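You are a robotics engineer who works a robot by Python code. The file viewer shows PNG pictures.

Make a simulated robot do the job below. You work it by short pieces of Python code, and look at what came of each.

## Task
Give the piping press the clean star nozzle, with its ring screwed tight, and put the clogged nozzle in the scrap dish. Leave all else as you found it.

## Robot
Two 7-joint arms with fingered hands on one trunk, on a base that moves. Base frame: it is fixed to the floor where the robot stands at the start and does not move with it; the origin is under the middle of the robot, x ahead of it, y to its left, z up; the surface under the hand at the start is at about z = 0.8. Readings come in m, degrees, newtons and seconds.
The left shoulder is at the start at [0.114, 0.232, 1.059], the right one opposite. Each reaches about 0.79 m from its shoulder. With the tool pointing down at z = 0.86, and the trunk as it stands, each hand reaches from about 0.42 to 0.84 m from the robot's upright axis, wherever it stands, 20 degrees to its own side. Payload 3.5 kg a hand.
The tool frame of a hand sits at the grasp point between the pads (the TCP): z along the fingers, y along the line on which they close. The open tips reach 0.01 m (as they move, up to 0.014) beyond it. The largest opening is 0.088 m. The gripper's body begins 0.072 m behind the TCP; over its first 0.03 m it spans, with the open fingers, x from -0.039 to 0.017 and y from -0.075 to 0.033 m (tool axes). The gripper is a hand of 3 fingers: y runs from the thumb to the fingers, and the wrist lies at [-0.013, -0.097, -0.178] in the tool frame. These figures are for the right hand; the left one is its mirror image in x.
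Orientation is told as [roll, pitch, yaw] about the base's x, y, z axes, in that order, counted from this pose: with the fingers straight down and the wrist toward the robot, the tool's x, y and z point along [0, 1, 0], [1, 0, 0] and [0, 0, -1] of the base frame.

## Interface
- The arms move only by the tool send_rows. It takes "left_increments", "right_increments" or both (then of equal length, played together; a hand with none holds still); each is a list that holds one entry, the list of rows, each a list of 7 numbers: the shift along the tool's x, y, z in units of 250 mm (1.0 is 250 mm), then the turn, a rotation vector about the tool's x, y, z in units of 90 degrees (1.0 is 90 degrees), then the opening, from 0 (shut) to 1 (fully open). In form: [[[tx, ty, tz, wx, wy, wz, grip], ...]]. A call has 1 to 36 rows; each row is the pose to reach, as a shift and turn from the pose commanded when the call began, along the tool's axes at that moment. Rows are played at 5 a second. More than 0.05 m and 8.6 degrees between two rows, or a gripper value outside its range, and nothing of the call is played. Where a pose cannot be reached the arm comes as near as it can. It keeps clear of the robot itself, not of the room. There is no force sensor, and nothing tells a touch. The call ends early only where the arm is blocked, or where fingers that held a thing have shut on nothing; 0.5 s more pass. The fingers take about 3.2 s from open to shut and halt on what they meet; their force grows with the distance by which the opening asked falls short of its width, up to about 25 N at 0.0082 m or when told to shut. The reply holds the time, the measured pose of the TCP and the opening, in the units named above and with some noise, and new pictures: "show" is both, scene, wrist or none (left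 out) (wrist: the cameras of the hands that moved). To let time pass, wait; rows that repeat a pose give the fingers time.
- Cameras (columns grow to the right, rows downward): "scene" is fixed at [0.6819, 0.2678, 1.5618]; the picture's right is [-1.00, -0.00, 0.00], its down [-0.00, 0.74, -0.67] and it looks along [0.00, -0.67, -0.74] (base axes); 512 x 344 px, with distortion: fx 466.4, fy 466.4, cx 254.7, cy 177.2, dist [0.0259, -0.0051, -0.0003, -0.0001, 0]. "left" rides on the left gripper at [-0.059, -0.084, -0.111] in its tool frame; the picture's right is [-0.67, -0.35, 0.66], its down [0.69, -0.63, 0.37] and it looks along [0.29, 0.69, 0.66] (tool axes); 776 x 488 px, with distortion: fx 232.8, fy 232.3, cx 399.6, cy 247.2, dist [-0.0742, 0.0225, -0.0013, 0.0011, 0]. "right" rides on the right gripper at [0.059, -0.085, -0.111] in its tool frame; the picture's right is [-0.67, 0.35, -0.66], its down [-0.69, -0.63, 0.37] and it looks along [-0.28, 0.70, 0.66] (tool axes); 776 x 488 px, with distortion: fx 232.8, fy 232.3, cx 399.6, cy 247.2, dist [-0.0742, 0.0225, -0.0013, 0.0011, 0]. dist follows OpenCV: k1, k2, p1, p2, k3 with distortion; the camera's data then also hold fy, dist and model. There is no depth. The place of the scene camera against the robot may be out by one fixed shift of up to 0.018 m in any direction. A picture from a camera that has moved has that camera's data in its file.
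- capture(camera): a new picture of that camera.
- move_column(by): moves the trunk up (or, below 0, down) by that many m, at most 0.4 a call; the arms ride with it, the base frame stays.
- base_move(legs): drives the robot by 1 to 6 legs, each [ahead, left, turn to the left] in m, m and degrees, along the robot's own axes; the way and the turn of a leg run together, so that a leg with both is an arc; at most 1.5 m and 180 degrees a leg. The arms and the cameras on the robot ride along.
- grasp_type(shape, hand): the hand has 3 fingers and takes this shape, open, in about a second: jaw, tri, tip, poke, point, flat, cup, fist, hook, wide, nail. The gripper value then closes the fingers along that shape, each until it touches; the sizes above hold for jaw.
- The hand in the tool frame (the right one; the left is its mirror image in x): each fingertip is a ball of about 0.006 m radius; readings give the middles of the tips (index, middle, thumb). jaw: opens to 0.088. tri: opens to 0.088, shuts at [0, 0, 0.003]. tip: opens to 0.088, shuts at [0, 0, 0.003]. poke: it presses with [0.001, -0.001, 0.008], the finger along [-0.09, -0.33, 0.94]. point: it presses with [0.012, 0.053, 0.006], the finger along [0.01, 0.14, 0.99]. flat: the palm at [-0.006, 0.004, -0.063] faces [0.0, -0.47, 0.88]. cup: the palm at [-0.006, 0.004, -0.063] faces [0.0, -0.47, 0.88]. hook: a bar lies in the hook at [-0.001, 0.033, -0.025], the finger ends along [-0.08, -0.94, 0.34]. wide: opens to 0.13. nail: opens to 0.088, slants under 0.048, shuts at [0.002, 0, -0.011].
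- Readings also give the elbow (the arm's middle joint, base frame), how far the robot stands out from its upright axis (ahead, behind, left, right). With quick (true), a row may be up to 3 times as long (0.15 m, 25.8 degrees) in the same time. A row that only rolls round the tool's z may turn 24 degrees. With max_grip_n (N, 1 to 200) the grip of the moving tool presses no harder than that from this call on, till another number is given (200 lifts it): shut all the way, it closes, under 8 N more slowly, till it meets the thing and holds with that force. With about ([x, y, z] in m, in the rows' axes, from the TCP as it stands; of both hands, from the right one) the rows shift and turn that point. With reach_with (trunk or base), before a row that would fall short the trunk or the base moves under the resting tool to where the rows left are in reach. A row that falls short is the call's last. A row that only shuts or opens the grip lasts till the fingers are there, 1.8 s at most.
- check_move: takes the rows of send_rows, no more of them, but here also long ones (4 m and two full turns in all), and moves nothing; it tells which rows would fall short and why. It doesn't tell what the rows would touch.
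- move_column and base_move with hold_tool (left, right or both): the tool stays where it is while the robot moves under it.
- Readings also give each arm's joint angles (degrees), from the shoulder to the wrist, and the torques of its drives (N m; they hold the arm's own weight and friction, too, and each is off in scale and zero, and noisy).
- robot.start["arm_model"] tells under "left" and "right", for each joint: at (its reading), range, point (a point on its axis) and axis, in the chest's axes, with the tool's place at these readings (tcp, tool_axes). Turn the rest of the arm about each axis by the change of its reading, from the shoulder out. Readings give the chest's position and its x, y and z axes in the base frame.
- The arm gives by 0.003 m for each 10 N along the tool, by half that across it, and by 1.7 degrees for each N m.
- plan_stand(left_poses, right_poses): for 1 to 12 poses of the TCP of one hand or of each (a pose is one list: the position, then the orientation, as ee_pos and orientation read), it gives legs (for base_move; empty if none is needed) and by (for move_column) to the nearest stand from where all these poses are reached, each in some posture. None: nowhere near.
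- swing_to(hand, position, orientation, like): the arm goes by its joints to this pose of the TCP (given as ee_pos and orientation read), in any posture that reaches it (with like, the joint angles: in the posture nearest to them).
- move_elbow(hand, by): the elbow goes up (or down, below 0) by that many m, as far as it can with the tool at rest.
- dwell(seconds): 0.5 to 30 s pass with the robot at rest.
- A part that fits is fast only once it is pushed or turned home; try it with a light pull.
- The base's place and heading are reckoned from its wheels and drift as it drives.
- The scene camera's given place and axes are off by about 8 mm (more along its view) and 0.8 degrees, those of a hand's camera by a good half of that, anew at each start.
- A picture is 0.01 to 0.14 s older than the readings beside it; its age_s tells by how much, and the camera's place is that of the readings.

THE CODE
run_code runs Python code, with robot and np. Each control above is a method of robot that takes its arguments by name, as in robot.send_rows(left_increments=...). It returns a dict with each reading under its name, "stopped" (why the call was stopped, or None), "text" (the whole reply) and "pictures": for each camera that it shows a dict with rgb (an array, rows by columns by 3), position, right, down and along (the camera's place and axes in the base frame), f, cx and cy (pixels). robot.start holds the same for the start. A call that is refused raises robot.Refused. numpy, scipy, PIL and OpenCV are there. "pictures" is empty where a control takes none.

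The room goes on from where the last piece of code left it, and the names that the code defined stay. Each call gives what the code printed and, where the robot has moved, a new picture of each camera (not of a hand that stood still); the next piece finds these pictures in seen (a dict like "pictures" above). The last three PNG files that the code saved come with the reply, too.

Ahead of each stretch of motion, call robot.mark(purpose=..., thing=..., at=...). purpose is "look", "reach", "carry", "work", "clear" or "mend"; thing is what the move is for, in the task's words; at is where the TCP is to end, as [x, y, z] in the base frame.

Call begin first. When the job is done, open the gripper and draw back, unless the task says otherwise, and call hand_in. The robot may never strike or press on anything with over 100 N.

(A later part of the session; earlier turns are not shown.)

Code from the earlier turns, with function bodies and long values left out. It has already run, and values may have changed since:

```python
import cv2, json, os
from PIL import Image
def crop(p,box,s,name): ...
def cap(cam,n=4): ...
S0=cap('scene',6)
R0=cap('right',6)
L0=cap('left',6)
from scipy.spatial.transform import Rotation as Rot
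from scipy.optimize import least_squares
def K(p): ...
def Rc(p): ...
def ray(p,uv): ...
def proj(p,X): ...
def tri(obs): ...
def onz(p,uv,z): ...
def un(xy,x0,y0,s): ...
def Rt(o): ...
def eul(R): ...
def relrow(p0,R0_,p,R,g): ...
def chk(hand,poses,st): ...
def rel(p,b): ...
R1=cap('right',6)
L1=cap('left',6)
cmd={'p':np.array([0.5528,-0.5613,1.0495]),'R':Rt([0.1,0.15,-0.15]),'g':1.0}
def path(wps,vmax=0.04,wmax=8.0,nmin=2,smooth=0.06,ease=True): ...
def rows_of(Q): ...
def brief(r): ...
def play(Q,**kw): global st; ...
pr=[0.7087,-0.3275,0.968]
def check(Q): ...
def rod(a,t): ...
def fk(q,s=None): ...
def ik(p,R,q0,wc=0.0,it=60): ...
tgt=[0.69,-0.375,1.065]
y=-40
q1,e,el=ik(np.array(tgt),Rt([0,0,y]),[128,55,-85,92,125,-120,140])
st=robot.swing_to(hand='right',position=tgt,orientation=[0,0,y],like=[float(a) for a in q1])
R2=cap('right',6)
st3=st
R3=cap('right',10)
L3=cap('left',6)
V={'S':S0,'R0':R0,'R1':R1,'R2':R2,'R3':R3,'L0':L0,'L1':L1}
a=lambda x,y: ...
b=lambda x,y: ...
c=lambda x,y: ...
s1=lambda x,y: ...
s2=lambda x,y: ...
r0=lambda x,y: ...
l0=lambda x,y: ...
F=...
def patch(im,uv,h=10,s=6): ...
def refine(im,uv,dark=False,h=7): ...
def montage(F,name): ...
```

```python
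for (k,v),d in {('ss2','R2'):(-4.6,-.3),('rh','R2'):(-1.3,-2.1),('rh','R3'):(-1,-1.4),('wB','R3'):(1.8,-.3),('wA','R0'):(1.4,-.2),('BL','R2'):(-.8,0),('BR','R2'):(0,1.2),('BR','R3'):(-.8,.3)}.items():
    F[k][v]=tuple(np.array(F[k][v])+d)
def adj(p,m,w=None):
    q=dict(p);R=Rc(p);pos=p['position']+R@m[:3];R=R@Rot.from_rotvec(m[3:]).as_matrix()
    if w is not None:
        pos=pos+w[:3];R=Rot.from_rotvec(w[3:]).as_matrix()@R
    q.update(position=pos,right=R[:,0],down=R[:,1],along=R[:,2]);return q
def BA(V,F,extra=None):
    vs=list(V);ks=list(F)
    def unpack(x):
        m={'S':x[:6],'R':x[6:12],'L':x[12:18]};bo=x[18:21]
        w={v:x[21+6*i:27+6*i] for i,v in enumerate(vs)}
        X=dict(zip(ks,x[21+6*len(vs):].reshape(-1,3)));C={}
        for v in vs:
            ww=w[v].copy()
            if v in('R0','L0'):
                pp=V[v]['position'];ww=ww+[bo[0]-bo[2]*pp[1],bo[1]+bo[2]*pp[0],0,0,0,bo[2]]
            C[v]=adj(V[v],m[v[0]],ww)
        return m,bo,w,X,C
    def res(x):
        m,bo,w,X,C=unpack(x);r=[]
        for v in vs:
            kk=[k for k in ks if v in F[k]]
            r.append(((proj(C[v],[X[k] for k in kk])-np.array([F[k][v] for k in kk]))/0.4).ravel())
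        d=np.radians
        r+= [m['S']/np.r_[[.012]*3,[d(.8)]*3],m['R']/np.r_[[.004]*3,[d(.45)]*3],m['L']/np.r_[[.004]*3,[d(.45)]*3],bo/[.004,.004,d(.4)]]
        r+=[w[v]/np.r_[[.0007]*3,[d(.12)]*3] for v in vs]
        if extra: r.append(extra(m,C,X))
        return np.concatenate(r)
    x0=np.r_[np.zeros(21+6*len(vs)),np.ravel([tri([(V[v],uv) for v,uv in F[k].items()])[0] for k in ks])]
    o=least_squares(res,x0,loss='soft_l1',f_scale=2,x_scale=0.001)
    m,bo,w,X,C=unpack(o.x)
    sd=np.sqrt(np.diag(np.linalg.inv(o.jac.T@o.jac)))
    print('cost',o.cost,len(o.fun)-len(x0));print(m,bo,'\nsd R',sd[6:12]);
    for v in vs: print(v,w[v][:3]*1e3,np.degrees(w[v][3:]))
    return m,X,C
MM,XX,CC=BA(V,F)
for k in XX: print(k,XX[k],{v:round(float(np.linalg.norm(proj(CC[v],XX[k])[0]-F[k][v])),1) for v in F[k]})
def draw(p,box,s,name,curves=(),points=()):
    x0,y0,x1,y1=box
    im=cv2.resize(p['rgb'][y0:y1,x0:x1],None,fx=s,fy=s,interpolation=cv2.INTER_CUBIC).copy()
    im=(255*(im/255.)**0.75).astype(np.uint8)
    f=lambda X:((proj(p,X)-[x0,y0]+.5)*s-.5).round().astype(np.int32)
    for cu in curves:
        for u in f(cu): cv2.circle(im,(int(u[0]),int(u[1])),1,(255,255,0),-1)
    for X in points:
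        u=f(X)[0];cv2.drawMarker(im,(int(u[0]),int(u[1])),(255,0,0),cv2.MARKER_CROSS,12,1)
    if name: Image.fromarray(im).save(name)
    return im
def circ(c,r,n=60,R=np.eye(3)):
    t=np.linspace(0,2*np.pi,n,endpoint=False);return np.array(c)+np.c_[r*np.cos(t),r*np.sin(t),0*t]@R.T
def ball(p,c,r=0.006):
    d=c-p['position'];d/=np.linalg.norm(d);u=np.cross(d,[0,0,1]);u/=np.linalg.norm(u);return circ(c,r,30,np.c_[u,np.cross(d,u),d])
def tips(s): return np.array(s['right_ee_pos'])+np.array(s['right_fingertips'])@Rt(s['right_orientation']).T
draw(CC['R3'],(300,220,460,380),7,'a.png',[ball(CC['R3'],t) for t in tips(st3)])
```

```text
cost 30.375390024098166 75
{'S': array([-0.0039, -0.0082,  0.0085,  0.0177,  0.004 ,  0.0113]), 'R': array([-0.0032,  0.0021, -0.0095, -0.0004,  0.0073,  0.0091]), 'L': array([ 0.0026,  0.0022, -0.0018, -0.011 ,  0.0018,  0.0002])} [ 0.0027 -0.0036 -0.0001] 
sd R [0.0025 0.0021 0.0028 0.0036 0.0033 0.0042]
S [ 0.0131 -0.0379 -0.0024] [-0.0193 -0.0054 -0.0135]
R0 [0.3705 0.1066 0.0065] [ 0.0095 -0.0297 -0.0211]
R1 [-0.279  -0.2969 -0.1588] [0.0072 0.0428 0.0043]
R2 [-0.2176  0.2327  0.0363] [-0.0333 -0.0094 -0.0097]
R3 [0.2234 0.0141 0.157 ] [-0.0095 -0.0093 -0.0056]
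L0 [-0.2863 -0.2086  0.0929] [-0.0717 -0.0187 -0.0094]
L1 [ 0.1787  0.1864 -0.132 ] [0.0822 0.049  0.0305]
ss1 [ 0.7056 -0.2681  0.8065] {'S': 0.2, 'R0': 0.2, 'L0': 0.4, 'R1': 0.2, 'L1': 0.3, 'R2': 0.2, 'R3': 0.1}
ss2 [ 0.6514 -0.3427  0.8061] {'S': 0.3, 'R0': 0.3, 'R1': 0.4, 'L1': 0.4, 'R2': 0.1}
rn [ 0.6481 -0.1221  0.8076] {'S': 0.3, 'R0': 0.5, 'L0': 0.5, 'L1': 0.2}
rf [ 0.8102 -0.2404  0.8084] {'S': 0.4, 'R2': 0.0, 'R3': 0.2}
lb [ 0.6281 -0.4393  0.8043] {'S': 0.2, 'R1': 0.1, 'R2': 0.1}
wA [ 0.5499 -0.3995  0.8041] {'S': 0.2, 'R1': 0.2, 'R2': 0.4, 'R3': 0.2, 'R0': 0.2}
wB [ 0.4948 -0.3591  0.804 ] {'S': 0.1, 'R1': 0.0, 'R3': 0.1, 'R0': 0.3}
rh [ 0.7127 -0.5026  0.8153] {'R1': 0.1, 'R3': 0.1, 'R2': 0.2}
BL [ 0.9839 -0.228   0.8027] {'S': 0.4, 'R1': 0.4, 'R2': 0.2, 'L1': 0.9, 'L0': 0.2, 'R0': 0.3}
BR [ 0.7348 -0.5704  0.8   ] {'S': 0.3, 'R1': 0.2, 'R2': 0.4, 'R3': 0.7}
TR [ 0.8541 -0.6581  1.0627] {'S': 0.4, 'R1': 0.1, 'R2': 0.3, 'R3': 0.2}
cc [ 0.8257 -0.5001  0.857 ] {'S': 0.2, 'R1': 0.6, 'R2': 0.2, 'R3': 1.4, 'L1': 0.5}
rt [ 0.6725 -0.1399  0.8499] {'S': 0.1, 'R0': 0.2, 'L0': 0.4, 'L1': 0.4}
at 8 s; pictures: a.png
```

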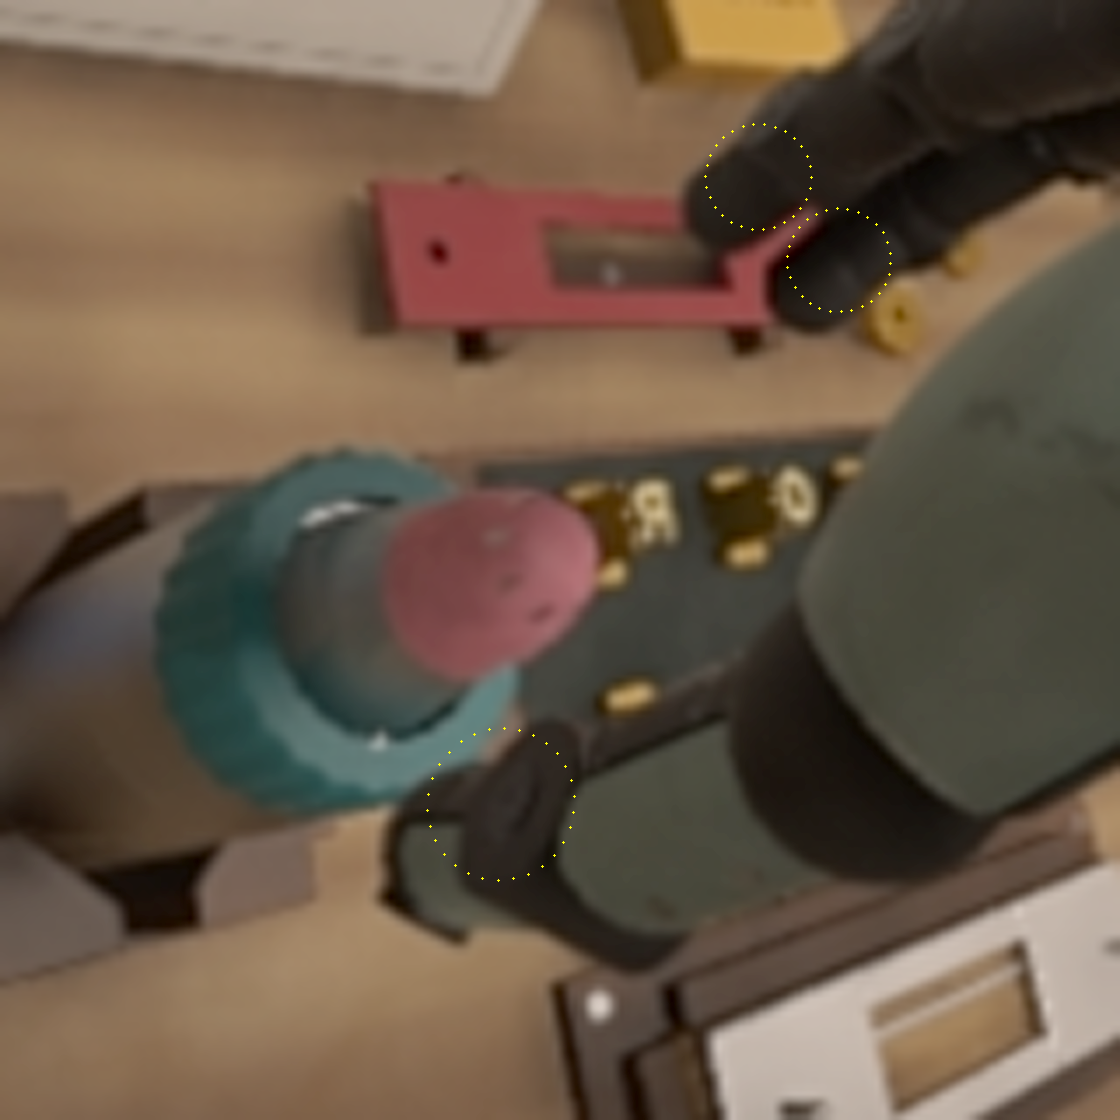

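```python
TC={'position':np.array([0.0586,-0.0851,-0.1107]),'right':np.array([-.6693,.3473,-.6569]),'down':np.array([-.6856,-.6295,.3656]),'along':np.array([-.2855,.6955,.6594])}
for k in('f','fy','cx','cy','dist'):TC[k]=R3[k]
t3=lambda x,y:un((x,y),300,220,7)
TIP=[(st3['right_fingertips'][0],t3(737,200),.7),(st3['right_fingertips'][1],t3(822,280),.7),(st3['right_fingertips'][2],t3(462,850),1.5),
     (robot.start['right_fingertips'][0],b(598,1200),.8),(robot.start['right_fingertips'][1],b(650,1260),.8)]
def extra(m,C,X):
    c=adj(TC,m['R']);return np.concatenate([(proj(c,t)[0]-uv)/s for t,uv,s in TIP])
MM,XX,CC=BA(V,F,extra)
for k in XX: print(k,XX[k])
def tealmask(im):
    im=im.astype(float);return (im[...,1]-im[...,0])/(im.sum(2)+20)
def outline(p,box,th=0.04,s=4):
    x0,y0,x1,y1=box
    g=cv2.resize(tealmask(p['rgb'][y0:y1,x0:x1]),None,fx=s,fy=s,interpolation=cv2.INTER_CUBIC)
    return g>th
ims=[]
rt_=tri([(CC['R1'],a(628,245)),(CC['L1'],c(727,290)),(CC['R3'],t3(378,618))]);print(rt_)
cz=rt_[0]
cur=[circ(cz,0.0205),circ(cz-[0,0,0.02],0.0205),circ(cz,0.015)]
ims=[draw(CC['R1'],(210,15,300,105),7,None,cur),draw(CC['L1'],(590,25,695,130),6,None,cur),draw(CC['R3'],(305,265,395,355),7,None,cur),draw(CC['R2'],(235,255,325,345),7,None,cur)]
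Image.fromarray(np.vstack([np.hstack(ims[:2]),np.hstack(ims[2:])])).save('a.png')
draw(CC['R3'],(300,220,460,380),5,'b.png',[ball(CC['R3'],t) for t in tips(st3)])
```

```text
cost 33.56184613575681 85
{'S': array([-0.0055, -0.011 ,  0.0153,  0.0183,  0.0044,  0.0101]), 'R': array([-0.0013, -0.0005, -0.0076, -0.0012,  0.0067,  0.0075]), 'L': array([ 0.0036, -0.0012, -0.0013, -0.0113,  0.0028, -0.0011])} [ 0.0037 -0.0057 -0.0002] 
sd R [0.0006 0.0007 0.0016 0.0032 0.003  0.004 ]
S [ 0.0184 -0.0547 -0.0096] [-0.0198 -0.0041 -0.0128]
R0 [0.3913 0.0845 0.0129] [ 0.0028 -0.0362 -0.0212]
R1 [-0.2267 -0.3921 -0.1676] [ 0.0054  0.0321 -0.0085]
R2 [-0.5896  0.1395 -0.1075] [-0.0361  0.0403 -0.0354]
R3 [0.4287 0.3204 0.3044] [ 0.0006 -0.0358  0.0022]
L0 [-0.2783 -0.229   0.0837] [-0.0698 -0.0116 -0.0041]
L1 [ 0.2383  0.1231 -0.1111] [0.0735 0.0434 0.0275]
ss1 [ 0.7065 -0.2706  0.8102]
ss2 [ 0.6529 -0.3446  0.8098]
rn [ 0.6495 -0.1259  0.8111]
rf [ 0.8103 -0.243   0.812 ]
lb [ 0.6298 -0.4403  0.8082]
wA [ 0.5523 -0.4009  0.8081]
wB [ 0.4977 -0.3609  0.8081]
rh [ 0.7138 -0.503   0.8191]
BL [ 0.9825 -0.2307  0.806 ]
BR [ 0.7358 -0.5702  0.8038]
TR [ 0.8543 -0.6567  1.0642]
cc [ 0.8258 -0.5004  0.8603]
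rt [ 0.6737 -0.1435  0.853 ]
(array([ 0.7053, -0.3257,  0.9798]), array([0.0005, 0.0008, 0.0006]))
at 8 s; pictures: a.png, b.png
```

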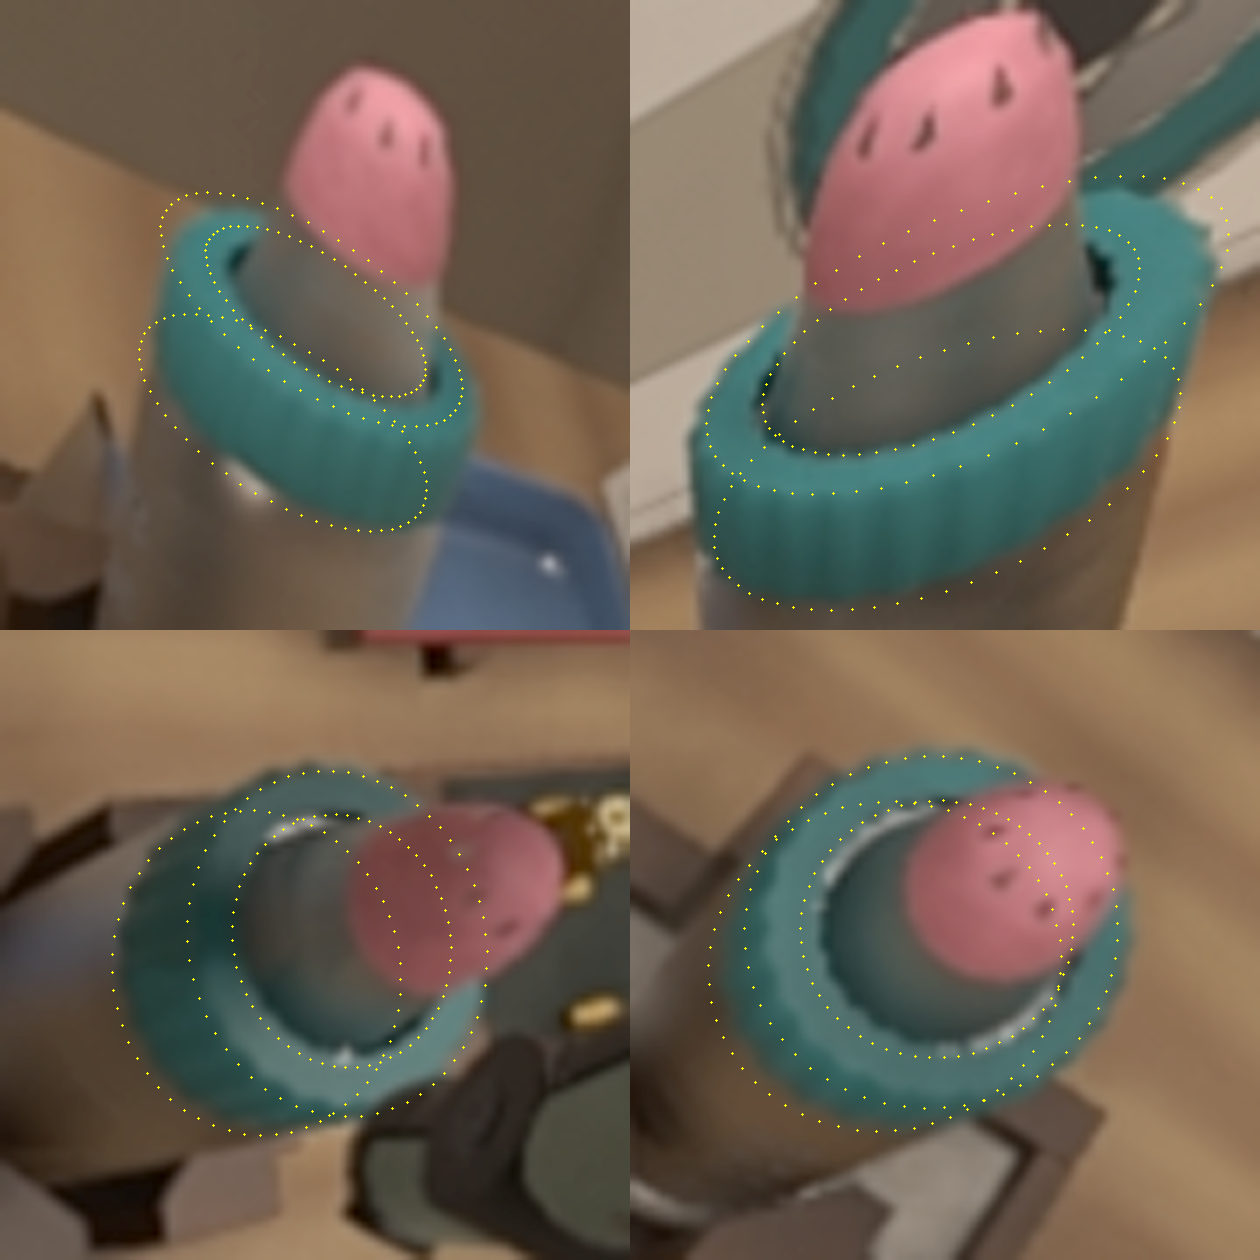

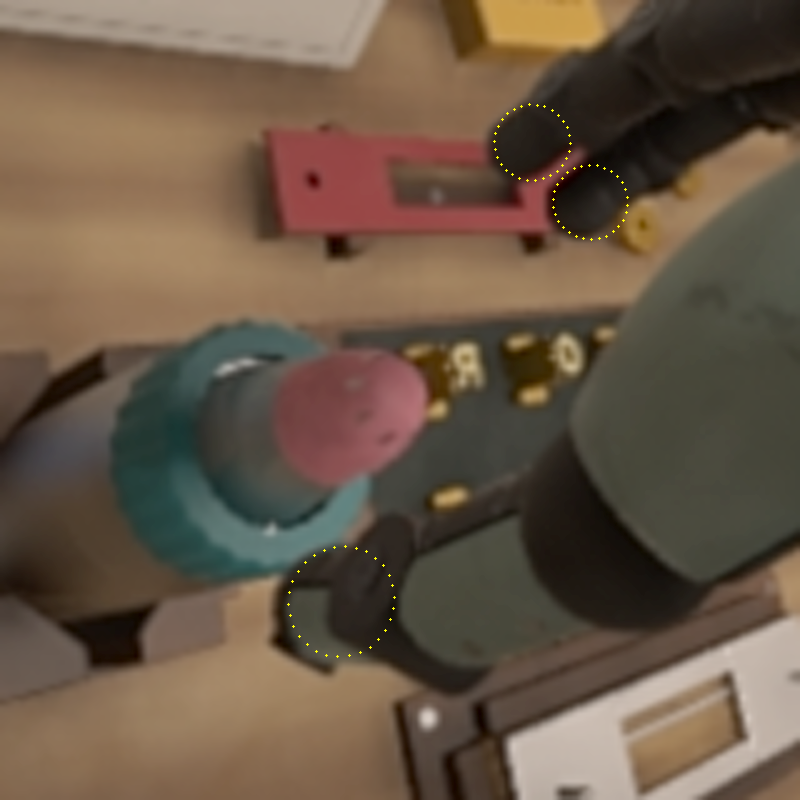

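```python
from scipy.spatial import ConvexHull
def hulldist(P2,pts_):
    E=ConvexHull(P2).equations;return (pts_@E[:,:2].T+E[:,2]).max(1)
def cyl(x,R=np.eye(3)): return np.r_[circ(x[:3],x[4],90,R),circ(np.array(x[:3])-R[:,2]*x[3],x[4],90,R)]
def edgepts(p,x,tol=5,th=0.02):
    P2=proj(p,cyl(x));x0,y0=np.maximum(0,P2.min(0).astype(int)-12);x1,y1=P2.max(0).astype(int)+12
    im=p['rgb'][y0:y1,x0:x1].astype(float)
    g=cv2.resize(tealmask(im),None,fx=4,fy=4,interpolation=cv2.INTER_CUBIC)
    cs,_=cv2.findContours((g>th).astype(np.uint8),cv2.RETR_EXTERNAL,cv2.CHAIN_APPROX_NONE)
    q=np.concatenate([k[:,0] for k in cs if len(k)>60]).astype(float);q=(q+.5)/4-.5+[x0,y0]
    q=q[np.abs(hulldist(P2,q))<tol]
    return q[::3]
def fitring(views,x0,free=(0,1,2,3,4),tols=(5,2.5,1.5)):
    x=np.array(x0,float);free=list(free)
    for tol in tols:
        E=[edgepts(p,x,tol) for p in views]
        def res(y):
            z=x.copy();z[free]=y
            return np.concatenate([hulldist(proj(p,cyl(z)),e) for p,e in zip(views,E)])
        o=least_squares(res,x[free],loss='cauchy',f_scale=0.5,x_scale=1e-3,diff_step=1e-5);x[free]=o.x
    return x,np.median(np.abs(o.fun))
x0=[0.7063,-0.3257,0.9795,0.019,0.0207]
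for vs in (['R1','R2','R3','L1','R0'],['R1','R2','R3'],['R3','L1'],['R2','R3']):
    print(vs,fitring([CC[v] for v in vs],x0))
ring0,_=fitring([CC[v] for v in ['R1','R2','R3','L1','R0']],x0)
cur=[cyl(ring0)[::2],circ(ring0[:3],0.0145)]
ims=[draw(CC['R1'],(210,15,300,105),7,None,cur),draw(CC['L1'],(590,25,695,130),6,None,cur),draw(CC['R3'],(305,265,395,355),7,None,cur),draw(CC['R2'],(235,255,325,345),7,None,cur)]
Image.fromarray(np.vstack([np.hstack(ims[:2]),np.hstack(ims[2:])])).save('a.png')
```

```text
['R1', 'R2', 'R3', 'L1', 'R0'] (array([ 0.7059, -0.3265,  0.9797,  0.0186,  0.0203]), np.float64(0.47915447812640366))
['R1', 'R2', 'R3'] (array([ 0.7058, -0.3271,  0.9786,  0.0167,  0.0209]), np.float64(0.401904504637443))
['R3', 'L1'] (array([ 0.7059, -0.3249,  0.9784,  0.016 ,  0.021 ]), np.float64(0.3259540105479459))
['R2', 'R3'] (array([ 0.7056, -0.3267,  0.9788,  0.0163,  0.0209]), np.float64(0.367181027334766))
at 8 s; pictures: a.png
```

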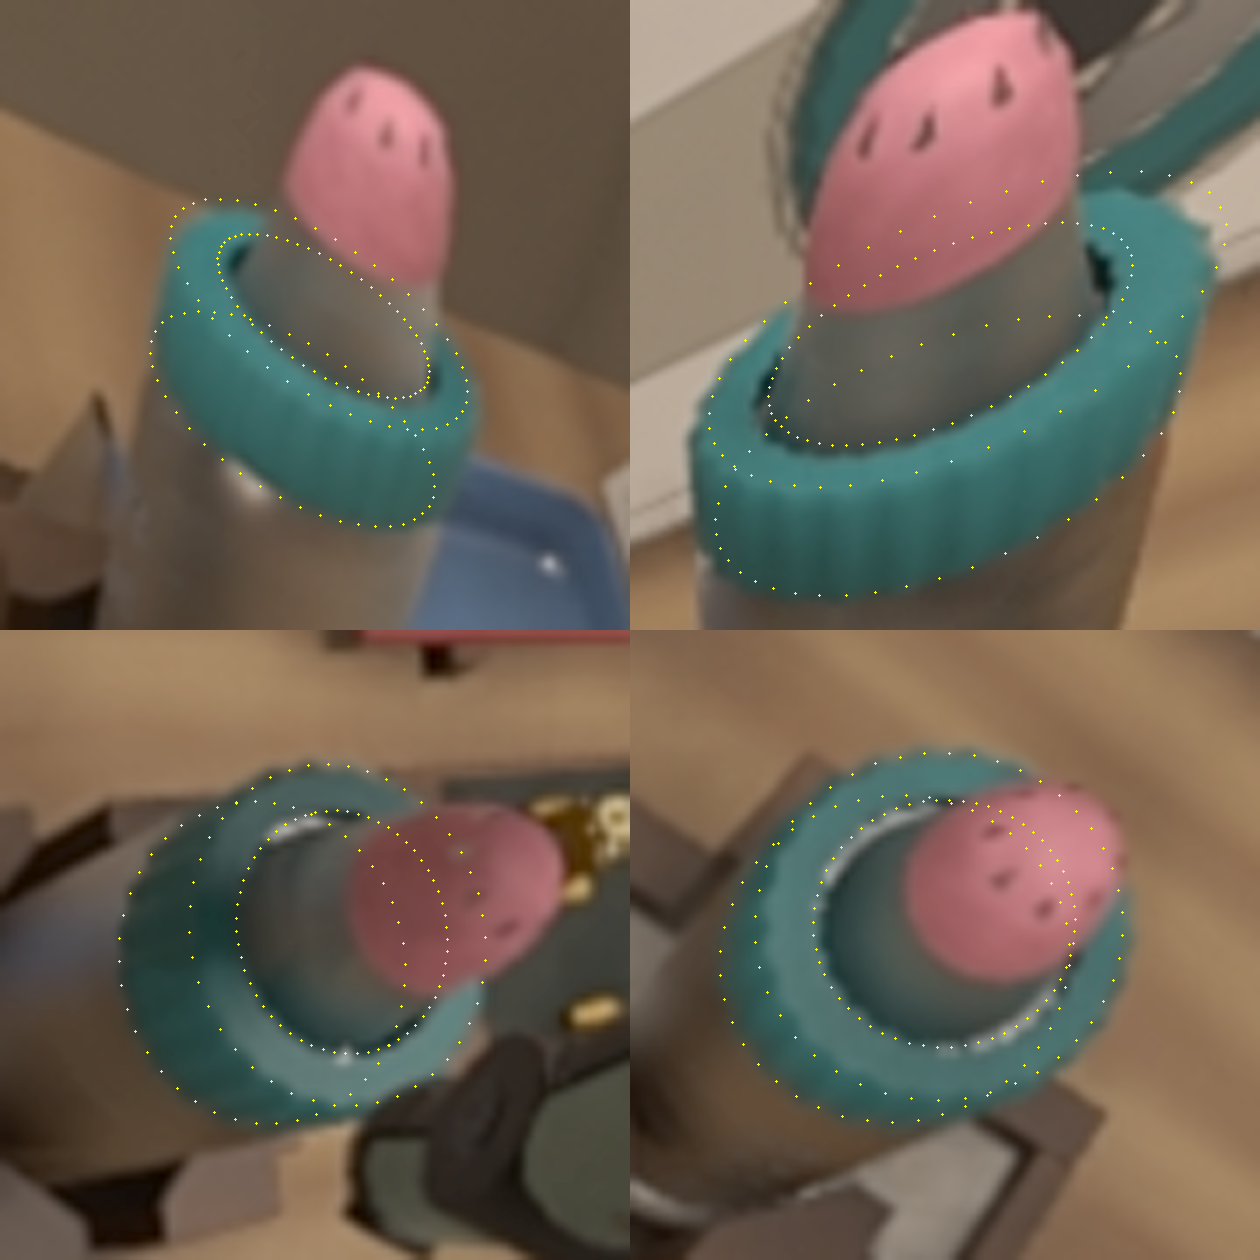

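```python
AX=np.array([0.7059,-0.3268]);GO=np.array([-0.001,0,0])
def tcp(c,z,yaw,go=None): return np.array([c[0],c[1],z])-Rt([0,0,yaw])@(GO if go is None else go)
def hcam(img,p=None,R=None):
    p=cmd['p'] if p is None else np.array(p);R=cmd['R'] if R is None else R
    c_=adj(TC,MM['R']);q=dict(c_);q['rgb']=img['rgb'];q['position']=p+R@c_['position']
    for k in('right','down','along'):q[k]=R@c_[k]
    return q
def tcam(img): return hcam(img,np.zeros(3),np.eye(3))
def fixed(v,img): q=dict(CC[v]);q['rgb']=img['rgb'];return q
SN={}
def snap(n):
    SN[n]={'R':cap('right',5),'L':cap('left',5),'S':cap('scene',4),'st':st,'p':cmd['p'].copy(),'Rm':cmd['R'].copy(),'yaw':cmd['yaw']}
    d=SN[n];d['Rc']=hcam(d['R']);d['Lc']=fixed('L1',d['L']);d['Sc']=fixed('S',d['S']);return d
g=tcp(AX,0.974,-80)
robot.mark(purpose='reach',thing='ring of the piping press',at=g.tolist())
play(path([(tcp(AX,1.01,-80),-80,0.7),(g,-80,0.64)],vmax=0.022))
d=snap(4)
x,e=fitring([d['Rc']],[0.7059,-0.3268,0.9788,0.0168,0.0208],free=(0,1,2));print(x,e)
x2,e=fitring([d['Rc']],[0.7059,-0.3268,0.9788,0.0168,0.0208],free=(0,1));print(x2,e)
draw(d['Rc'],(330,190,510,370),6,'a.png',[cyl(x)[::2]]+[ball(d['Rc'],t) for t in tips(st)])
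draw(d['Lc'],(560,0,776,180),5,'b.png')
```

```text
t 9.1 stopped None pos [0.7064, -0.3262, 0.9724] ori [0.1, -0.1, -80.0] w 0.0556 
 tips [[0.0053, 0.0342, 0.0039], [-0.0093, 0.034, 0.0032], [-0.0007, -0.0348, 0.0024]] 
 q [143.5, 31.4, -123.0, 78.8, 151.8, -113.2, 173.2] tau [13.29, 5.14, 2.96, -3.87, -0.33, -0.25, -0.04] 
 left [0.6663, -0.1094, 1.0486] chest [0.1868, -0.2198, 1.049] cmd [ 0.7069 -0.3266  0.974 ] -79.99999999999999
[ 0.7056 -0.3304  0.9752  0.0168  0.0208] 0.25338842075757384
[ 0.7062 -0.3278  0.9788  0.0168  0.0208] 0.3002792973620103
at 9 s; pictures: scene, right, a.png, b.png
```

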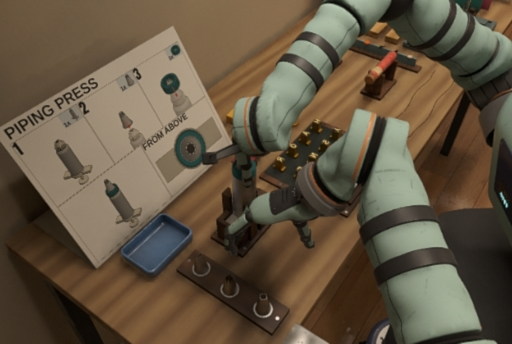

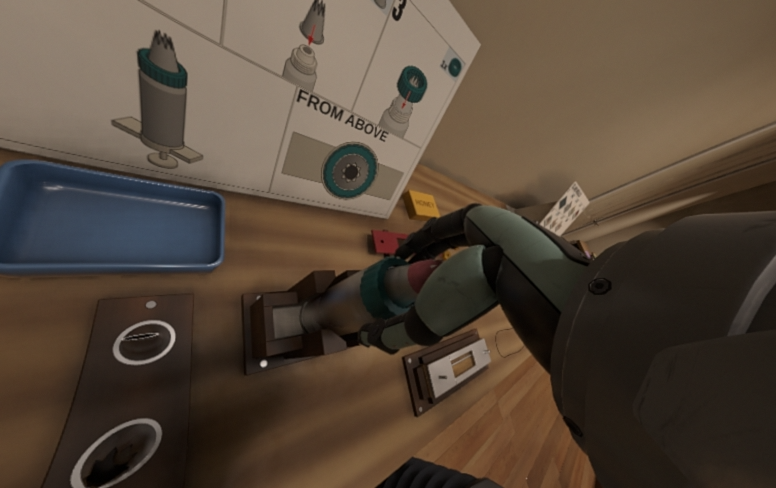

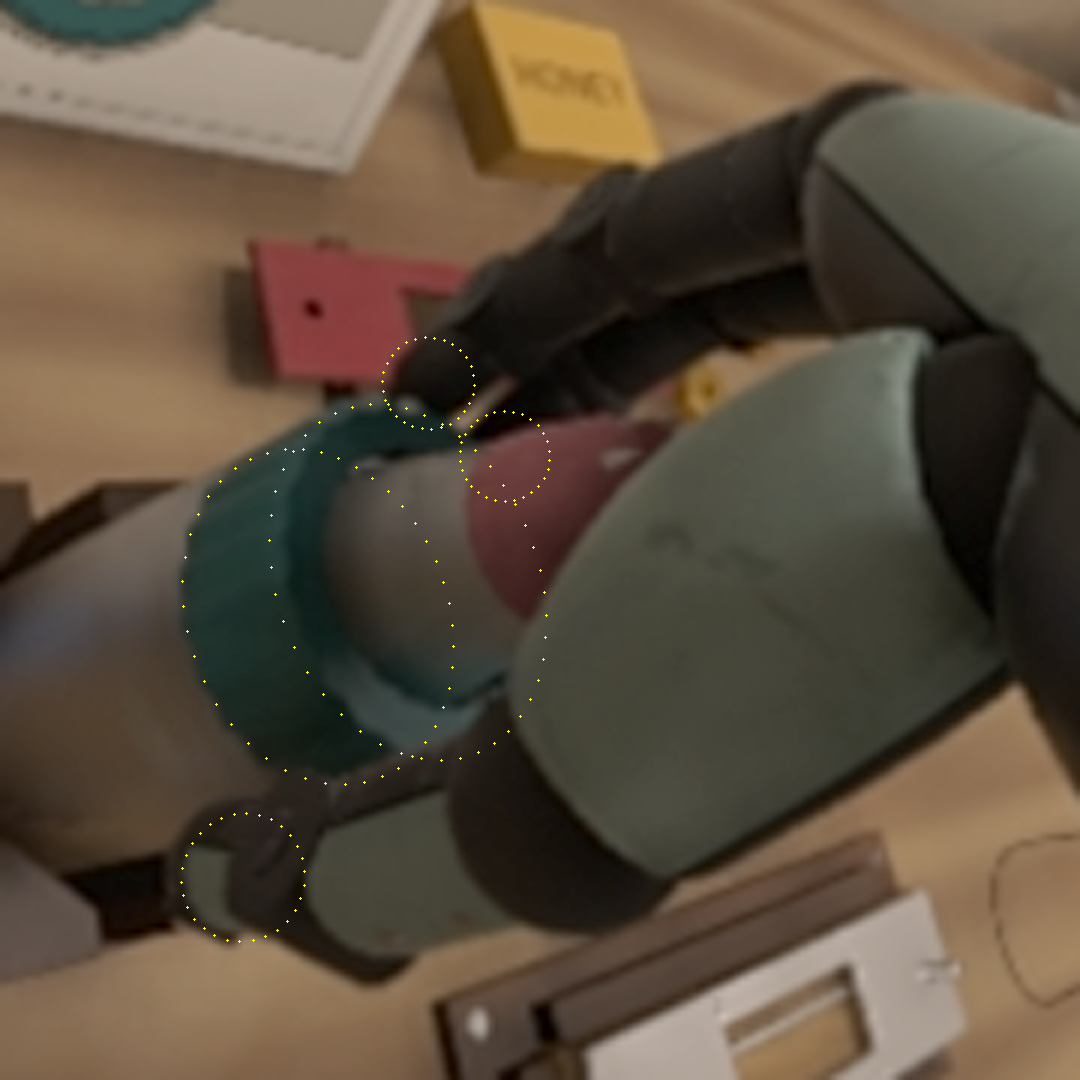

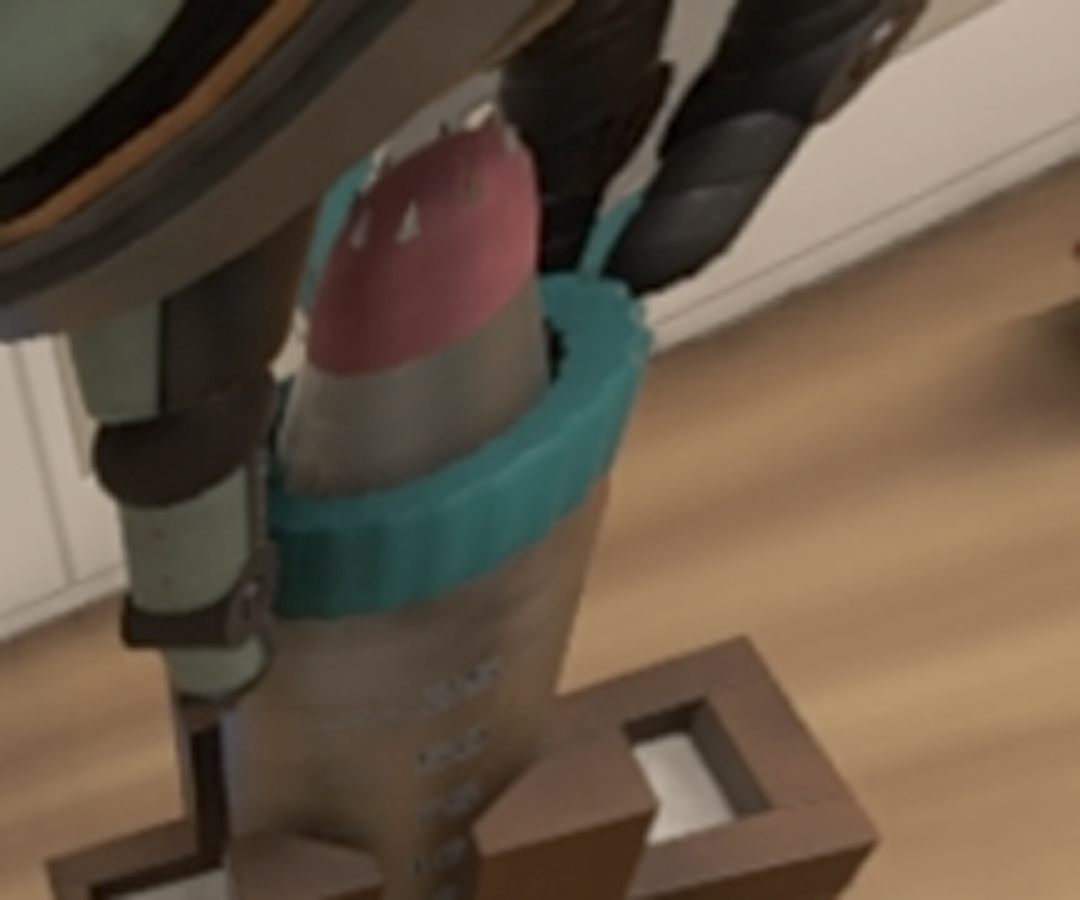

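```python
AX=np.array([0.706,-0.3272])
g=tcp(AX,0.9742,-80)
robot.mark(purpose='reach',thing='ring of the piping press',at=g.tolist())
play(np.array([list(g)+[0,0,-80,0.5],list(g)+[0,0,-80,0.3]]))
d=snap(5)
def tipcircle(s):
    T=np.array(s['right_fingertips'])[:,:2]
    o=least_squares(lambda x:np.linalg.norm(T-x[:2],axis=1)-x[2],[0,0,0.027]);return o.x
print(tipcircle(st))
x2,e=fitring([d['Rc']],[0.7059,-0.3268,0.9788,0.0168,0.0208],free=(0,1));print(x2,e)
def two(d,name='a.png',cur=()):
    Image.fromarray(np.hstack([draw(d['Rc'],(330,200,480,360),5,None,cur),draw(d['Lc'],(560,0,740,160),5,None,cur)])).save(name)
two(d)
```

```text
t 10.9 stopped None pos [0.7075, -0.3268, 0.9734] ori [0.1, -0.1, -80.0] w 0.0349 
 tips [[0.0042, 0.0249, 0.0032], [-0.0086, 0.0232, 0.0037], [0.0005, -0.0234, 0.0018]] 
 q [143.6, 31.6, -123.0, 78.8, 151.7, -113.3, 173.1] tau [13.83, 5.56, 2.72, -3.32, -0.33, -0.37, -0.01] 
 left [0.6664, -0.1091, 1.0484] chest [0.187, -0.2195, 1.0489] cmd [ 0.707  -0.327   0.9742] -80.0
[0.0009 0.0009 0.0243]
[ 0.7065 -0.3275  0.9788  0.0168  0.0208] 0.3394601998911071
at 11 s; pictures: scene, right, a.png
```

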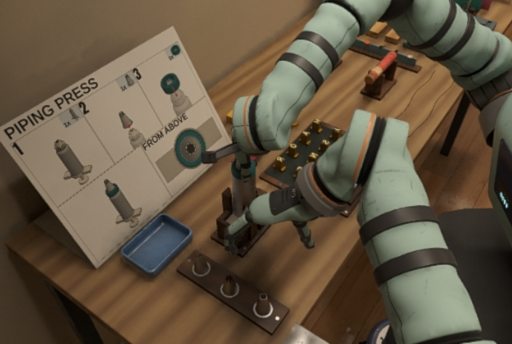

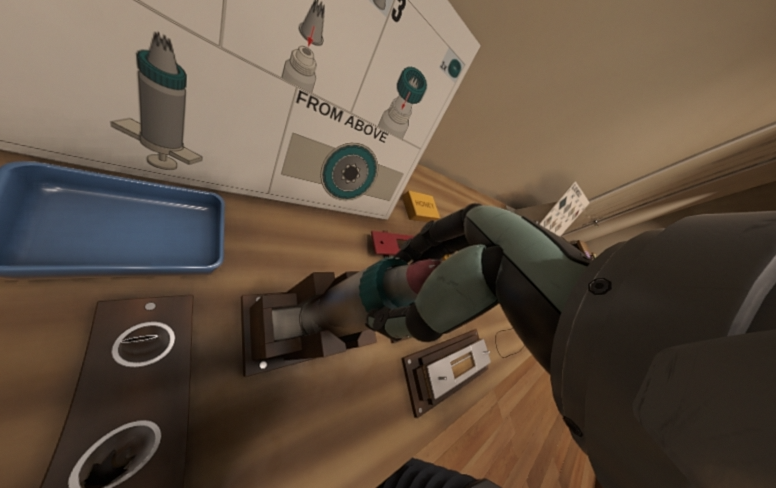

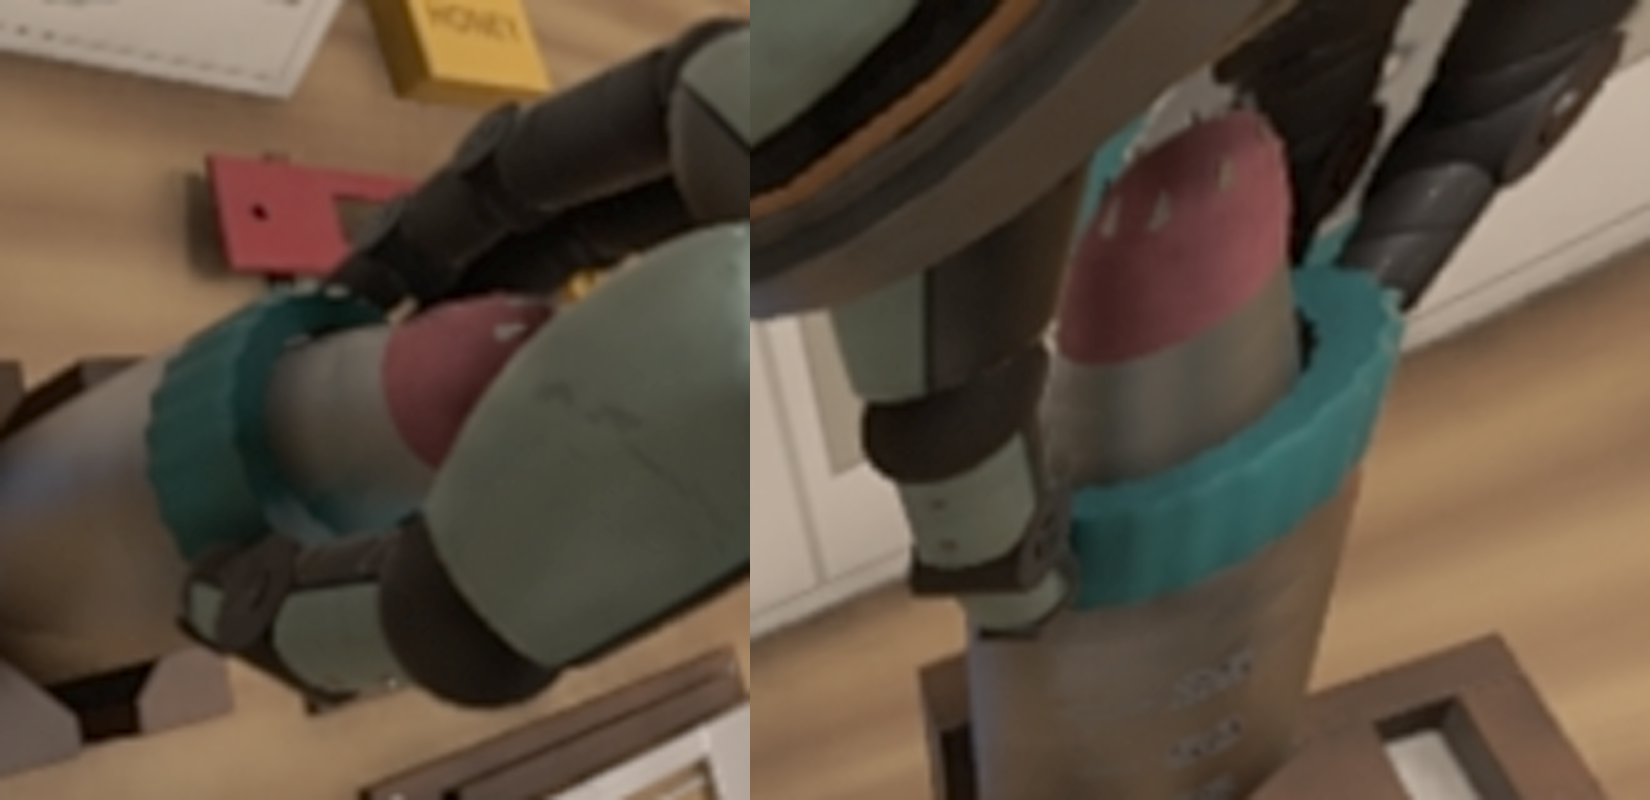

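```python
def turn(y1,z1,g,step=14,c1=None):
    y0=cmd['yaw'];z0=cmd['p'][2];c0=(cmd['p']+cmd['R']@GO)[:2];c1=AX if c1 is None else np.array(c1)
    n=int(np.ceil(abs(y1-y0)/step+1.1));v=np.ones(n);v[0]=.45;v[-1]=.45;t=np.cumsum(v)/v.sum()
    gg=g if callable(g) else (lambda s:g)
    return np.array([list(tcp(c0+(c1-c0)*s,z0+(z1-z0)*s,y0+(y1-y0)*s))+[0,0,y0+(y1-y0)*s,gg(s)] for s in t])
Q=turn(-10,0.975,0.25,step=8.4)
robot.mark(purpose='work',thing='ring of the piping press',at=Q[-1,:3].tolist())
play(Q);d=snap(6);print(tipcircle(st))
x2,e=fitring([d['Rc']],[0.7059,-0.3268,0.9795,0.0168,0.0208],free=(0,1));print(x2,e)
two(d)
```

```text
t 13.3 stopped None pos [0.7083, -0.3267, 0.9756] ori [0.1, -0.4, -10.0] w 0.0329 
 tips [[0.0057, 0.0232, 0.0032], [-0.0083, 0.0253, 0.0032], [-0.0016, -0.024, 0.0028]] 
 q [130.0, 58.3, -98.1, 107.7, 103.0, -86.9, 115.1] tau [11.59, 3.2, 4.78, -2.31, -0.08, -0.18, -0.07] 
 left [0.6664, -0.1096, 1.0485] chest [0.1869, -0.2201, 1.0489] cmd [ 0.7062 -0.3262  0.975 ] -10.0
[-0.0048  0.0007  0.0249]
[ 0.7063 -0.3283  0.9795  0.0168  0.0208] 0.31313283699529393
at 13 s; pictures: scene, right, a.png
```

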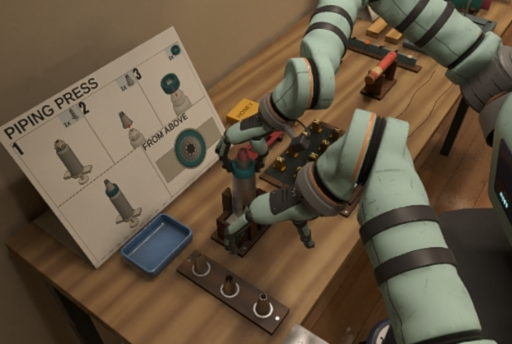

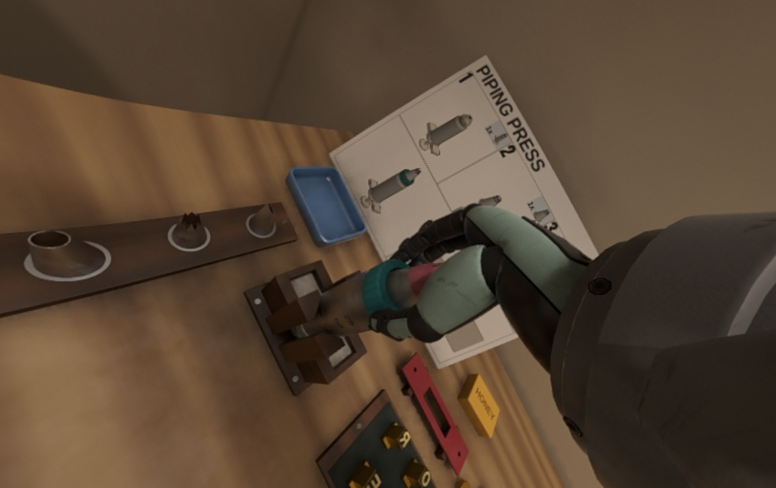

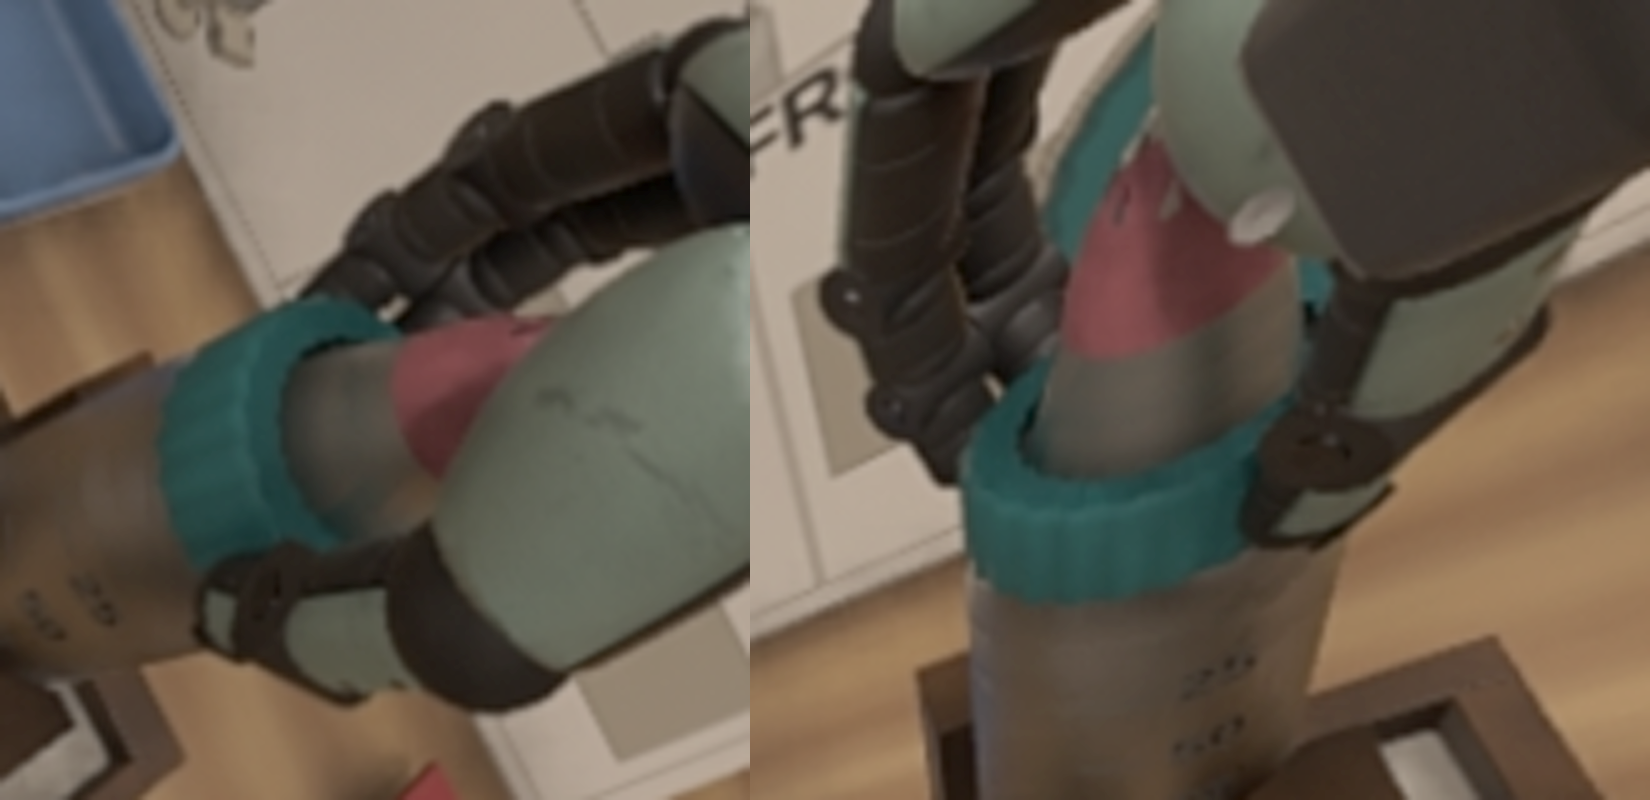

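```python
def shift(A,B,box,m=8):
    x0,y0,x1,y1=box;s=5
    def prep(im):
        g=np.log(cv2.cvtColor(im,cv2.COLOR_RGB2GRAY).astype(np.float32)+8);return g-cv2.GaussianBlur(g,(0,0),3)
    A=prep(A);B=prep(B)
    t=cv2.resize(A[y0:y1,x0:x1],None,fx=s,fy=s,interpolation=cv2.INTER_CUBIC);w=cv2.resize(B[y0-m:y1+m,x0-m:x1+m],None,fx=s,fy=s,interpolation=cv2.INTER_CUBIC)
    r=cv2.matchTemplate(w,t,cv2.TM_CCOEFF_NORMED);_,v,_,l=cv2.minMaxLoc(r);return np.array(l)/s-m,round(v,2)
def ringbottom(im,xs=range(612,640,4),y0=100,y1=135):
    g=tealmask(im);out=[]
    for x in xs:
        col=g[y0:y1,x-1:x+2].mean(1);i=np.nonzero(col>0.03)[0]
        if len(i)==0 or i[-1]==len(col)-1: out.append(np.nan);continue
        i=i[-1];out.append(y0+i+(col[i]-0.03)/(col[i]-col[i+1]))
    return np.array(out).round(1)
def lreport(n):
    B=SN[n]['L']['rgb'];A=L3['rgb']
    print(n,'stand',shift(A,B,(665,145,735,215)),'label',shift(A,B,(638,128,664,165)),'ringbot',ringbottom(B))
print(ringbottom(L3['rgb']))
for n in(4,5,6):lreport(n)
print('px per mm',proj(CC['L1'],[[.69,-.313,.962],[.69,-.313,.963],[.691,-.313,.962],[.69,-.312,.962]]))
def locate(p,keys=('ss1','ss2','rn','rf','lb','wA','wB','rh','cc')):
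    out={}
    for k in keys:
        uv=proj(p,XX[k])[0]
        if not(12<uv[0]<764 and 12<uv[1]<476) or (XX[k]-p['position'])@p['along']<0.03: continue
        h=10;s=6;pt=patch(p['rgb'],uv,h,s).astype(float);g=-pt.sum(2)/3 if k in('rh','cc') else pt[...,2]
        g=cv2.GaussianBlur(g,(0,0),2);c0=h*s;w=g[c0-18:c0+19,c0-18:c0+19];iy,ix=np.unravel_index(w.argmax(),w.shape);iy+=c0-18;ix+=c0-18
        if g[iy,ix]-np.median(g)<14: continue
        n,lab=cv2.connectedComponents((g>(g[iy,ix]+np.median(g))/2).astype(np.uint8));m=lab==lab[iy,ix];yy,xx=np.nonzero(m)
        if xx.min()==0 or yy.min()==0 or xx.max()==2*c0-1 or yy.max()==2*c0-1: continue
        o=np.array([xx.mean()/s-h,yy.mean()/s-h])
        if np.linalg.norm(o)<4: out[k]=uv+o
    return out
for n in (4,5,6):
    p=SN[n]['Rc'];o=locate(p);print(n,{k:(v-proj(p,XX[k])[0]).round(1) for k,v in o.items()})
```

```text
[122.4 123.2 123.6 123.6 123.4 122.6 122.2]
4 stand (array([0.2, 0. ]), 0.99) label (array([0.2, 0. ]), 0.97) ringbot [  nan 122.2 122.9 123.3 123.2 122.5 122.2]
5 stand (array([ 0.6, -0.2]), 0.99) label (array([ 0.8, -1. ]), 0.92) ringbot [  nan   nan   nan 111.4 121.5 120.9 120.6]
6 stand (array([0. , 0.2]), 0.87) label (array([ 1.4, -1.6]), 0.63) ringbot [118.9 120.5 120.3 120.8 120.1 119.9 119.1]
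px per mm [[643.7951 119.7966]
 [643.9104 118.8107]
 [642.3308 119.4829]
 [642.4959 120.9197]]
4 {'ss1': array([ 0.1, -0.4]), 'rf': array([-0.2, -0.7]), 'wA': array([ 0.3, -0.4]), 'wB': array([ 0.5, -0. ]), 'rh': array([ 0.3, -0.4]), 'cc': array([-0.2, -0.1])}
5 {'ss1': array([-0.1,  0.7]), 'rf': array([-0.5,  0.5]), 'wA': array([0.1, 0.3]), 'wB': array([0.3, 0.7]), 'rh': array([0.1, 0.3]), 'cc': array([-0.4,  0.7])}
6 {'ss1': array([-0.7,  0.8]), 'ss2': array([-0.8,  1.6]), 'rf': array([-1. ,  1.2]), 'lb': array([-0.8,  1.6]), 'rh': array([-0.6,  1.1])}
at 13 s; pictures: none, as the robot has not moved
```

```python
AX=np.array([0.7063,-0.3275])
Q=turn(125,0.977,0.25,step=15);check(Q)
robot.mark(purpose='work',thing='ring of the piping press',at=Q[-1,:3].tolist())
play(Q);d=snap(7);print(tipcircle(st));lreport(7)
x2,e=fitring([d['Rc']],[0.7059,-0.3268,0.982,0.0168,0.0208],free=(0,1));print(x2,e)
p=d['Rc'];o=locate(p);print({k:(v-proj(p,XX[k])[0]).round(1) for k,v in o.items()})
two(d)
```

```text
11 every row is in reach ... 
t 16.1 stopped None pos [0.7051, -0.3283, 0.9777] ori [-0.2, -0.1, 125.0] w 0.0325 
 tips [[0.0044, 0.0239, 0.0025], [-0.0094, 0.0251, 0.0026], [-0.0014, -0.0244, 0.0025]] 
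 q [96.2, 40.7, -43.6, 61.5, 163.6, -135.3, -24.3] tau [16.92, 5.02, 5.21, 1.52, 0.37, 0.24, -0.04] 
 left [0.6658, -0.1101, 1.0495] chest [0.1871, -0.221, 1.0489] cmd [ 0.7055 -0.3281  0.977 ] 125.0
[-0.0046  0.0005  0.0251]
7 stand (array([-0.6,  0.2]), 0.95) label (array([-1.4,  0.6]), 0.74) ringbot [  nan   nan   nan   nan 120.6 119.6   nan]
[ 0.7068 -0.3269  0.982   0.0168  0.0208] 0.2505458349025389
{'rf': array([-2.1, -0.4]), 'lb': array([-1.5, -1.7]), 'wA': array([-1. , -1.7]), 'wB': array([-0.6, -1.8])}
at 16 s; pictures: scene, right, a.png
```

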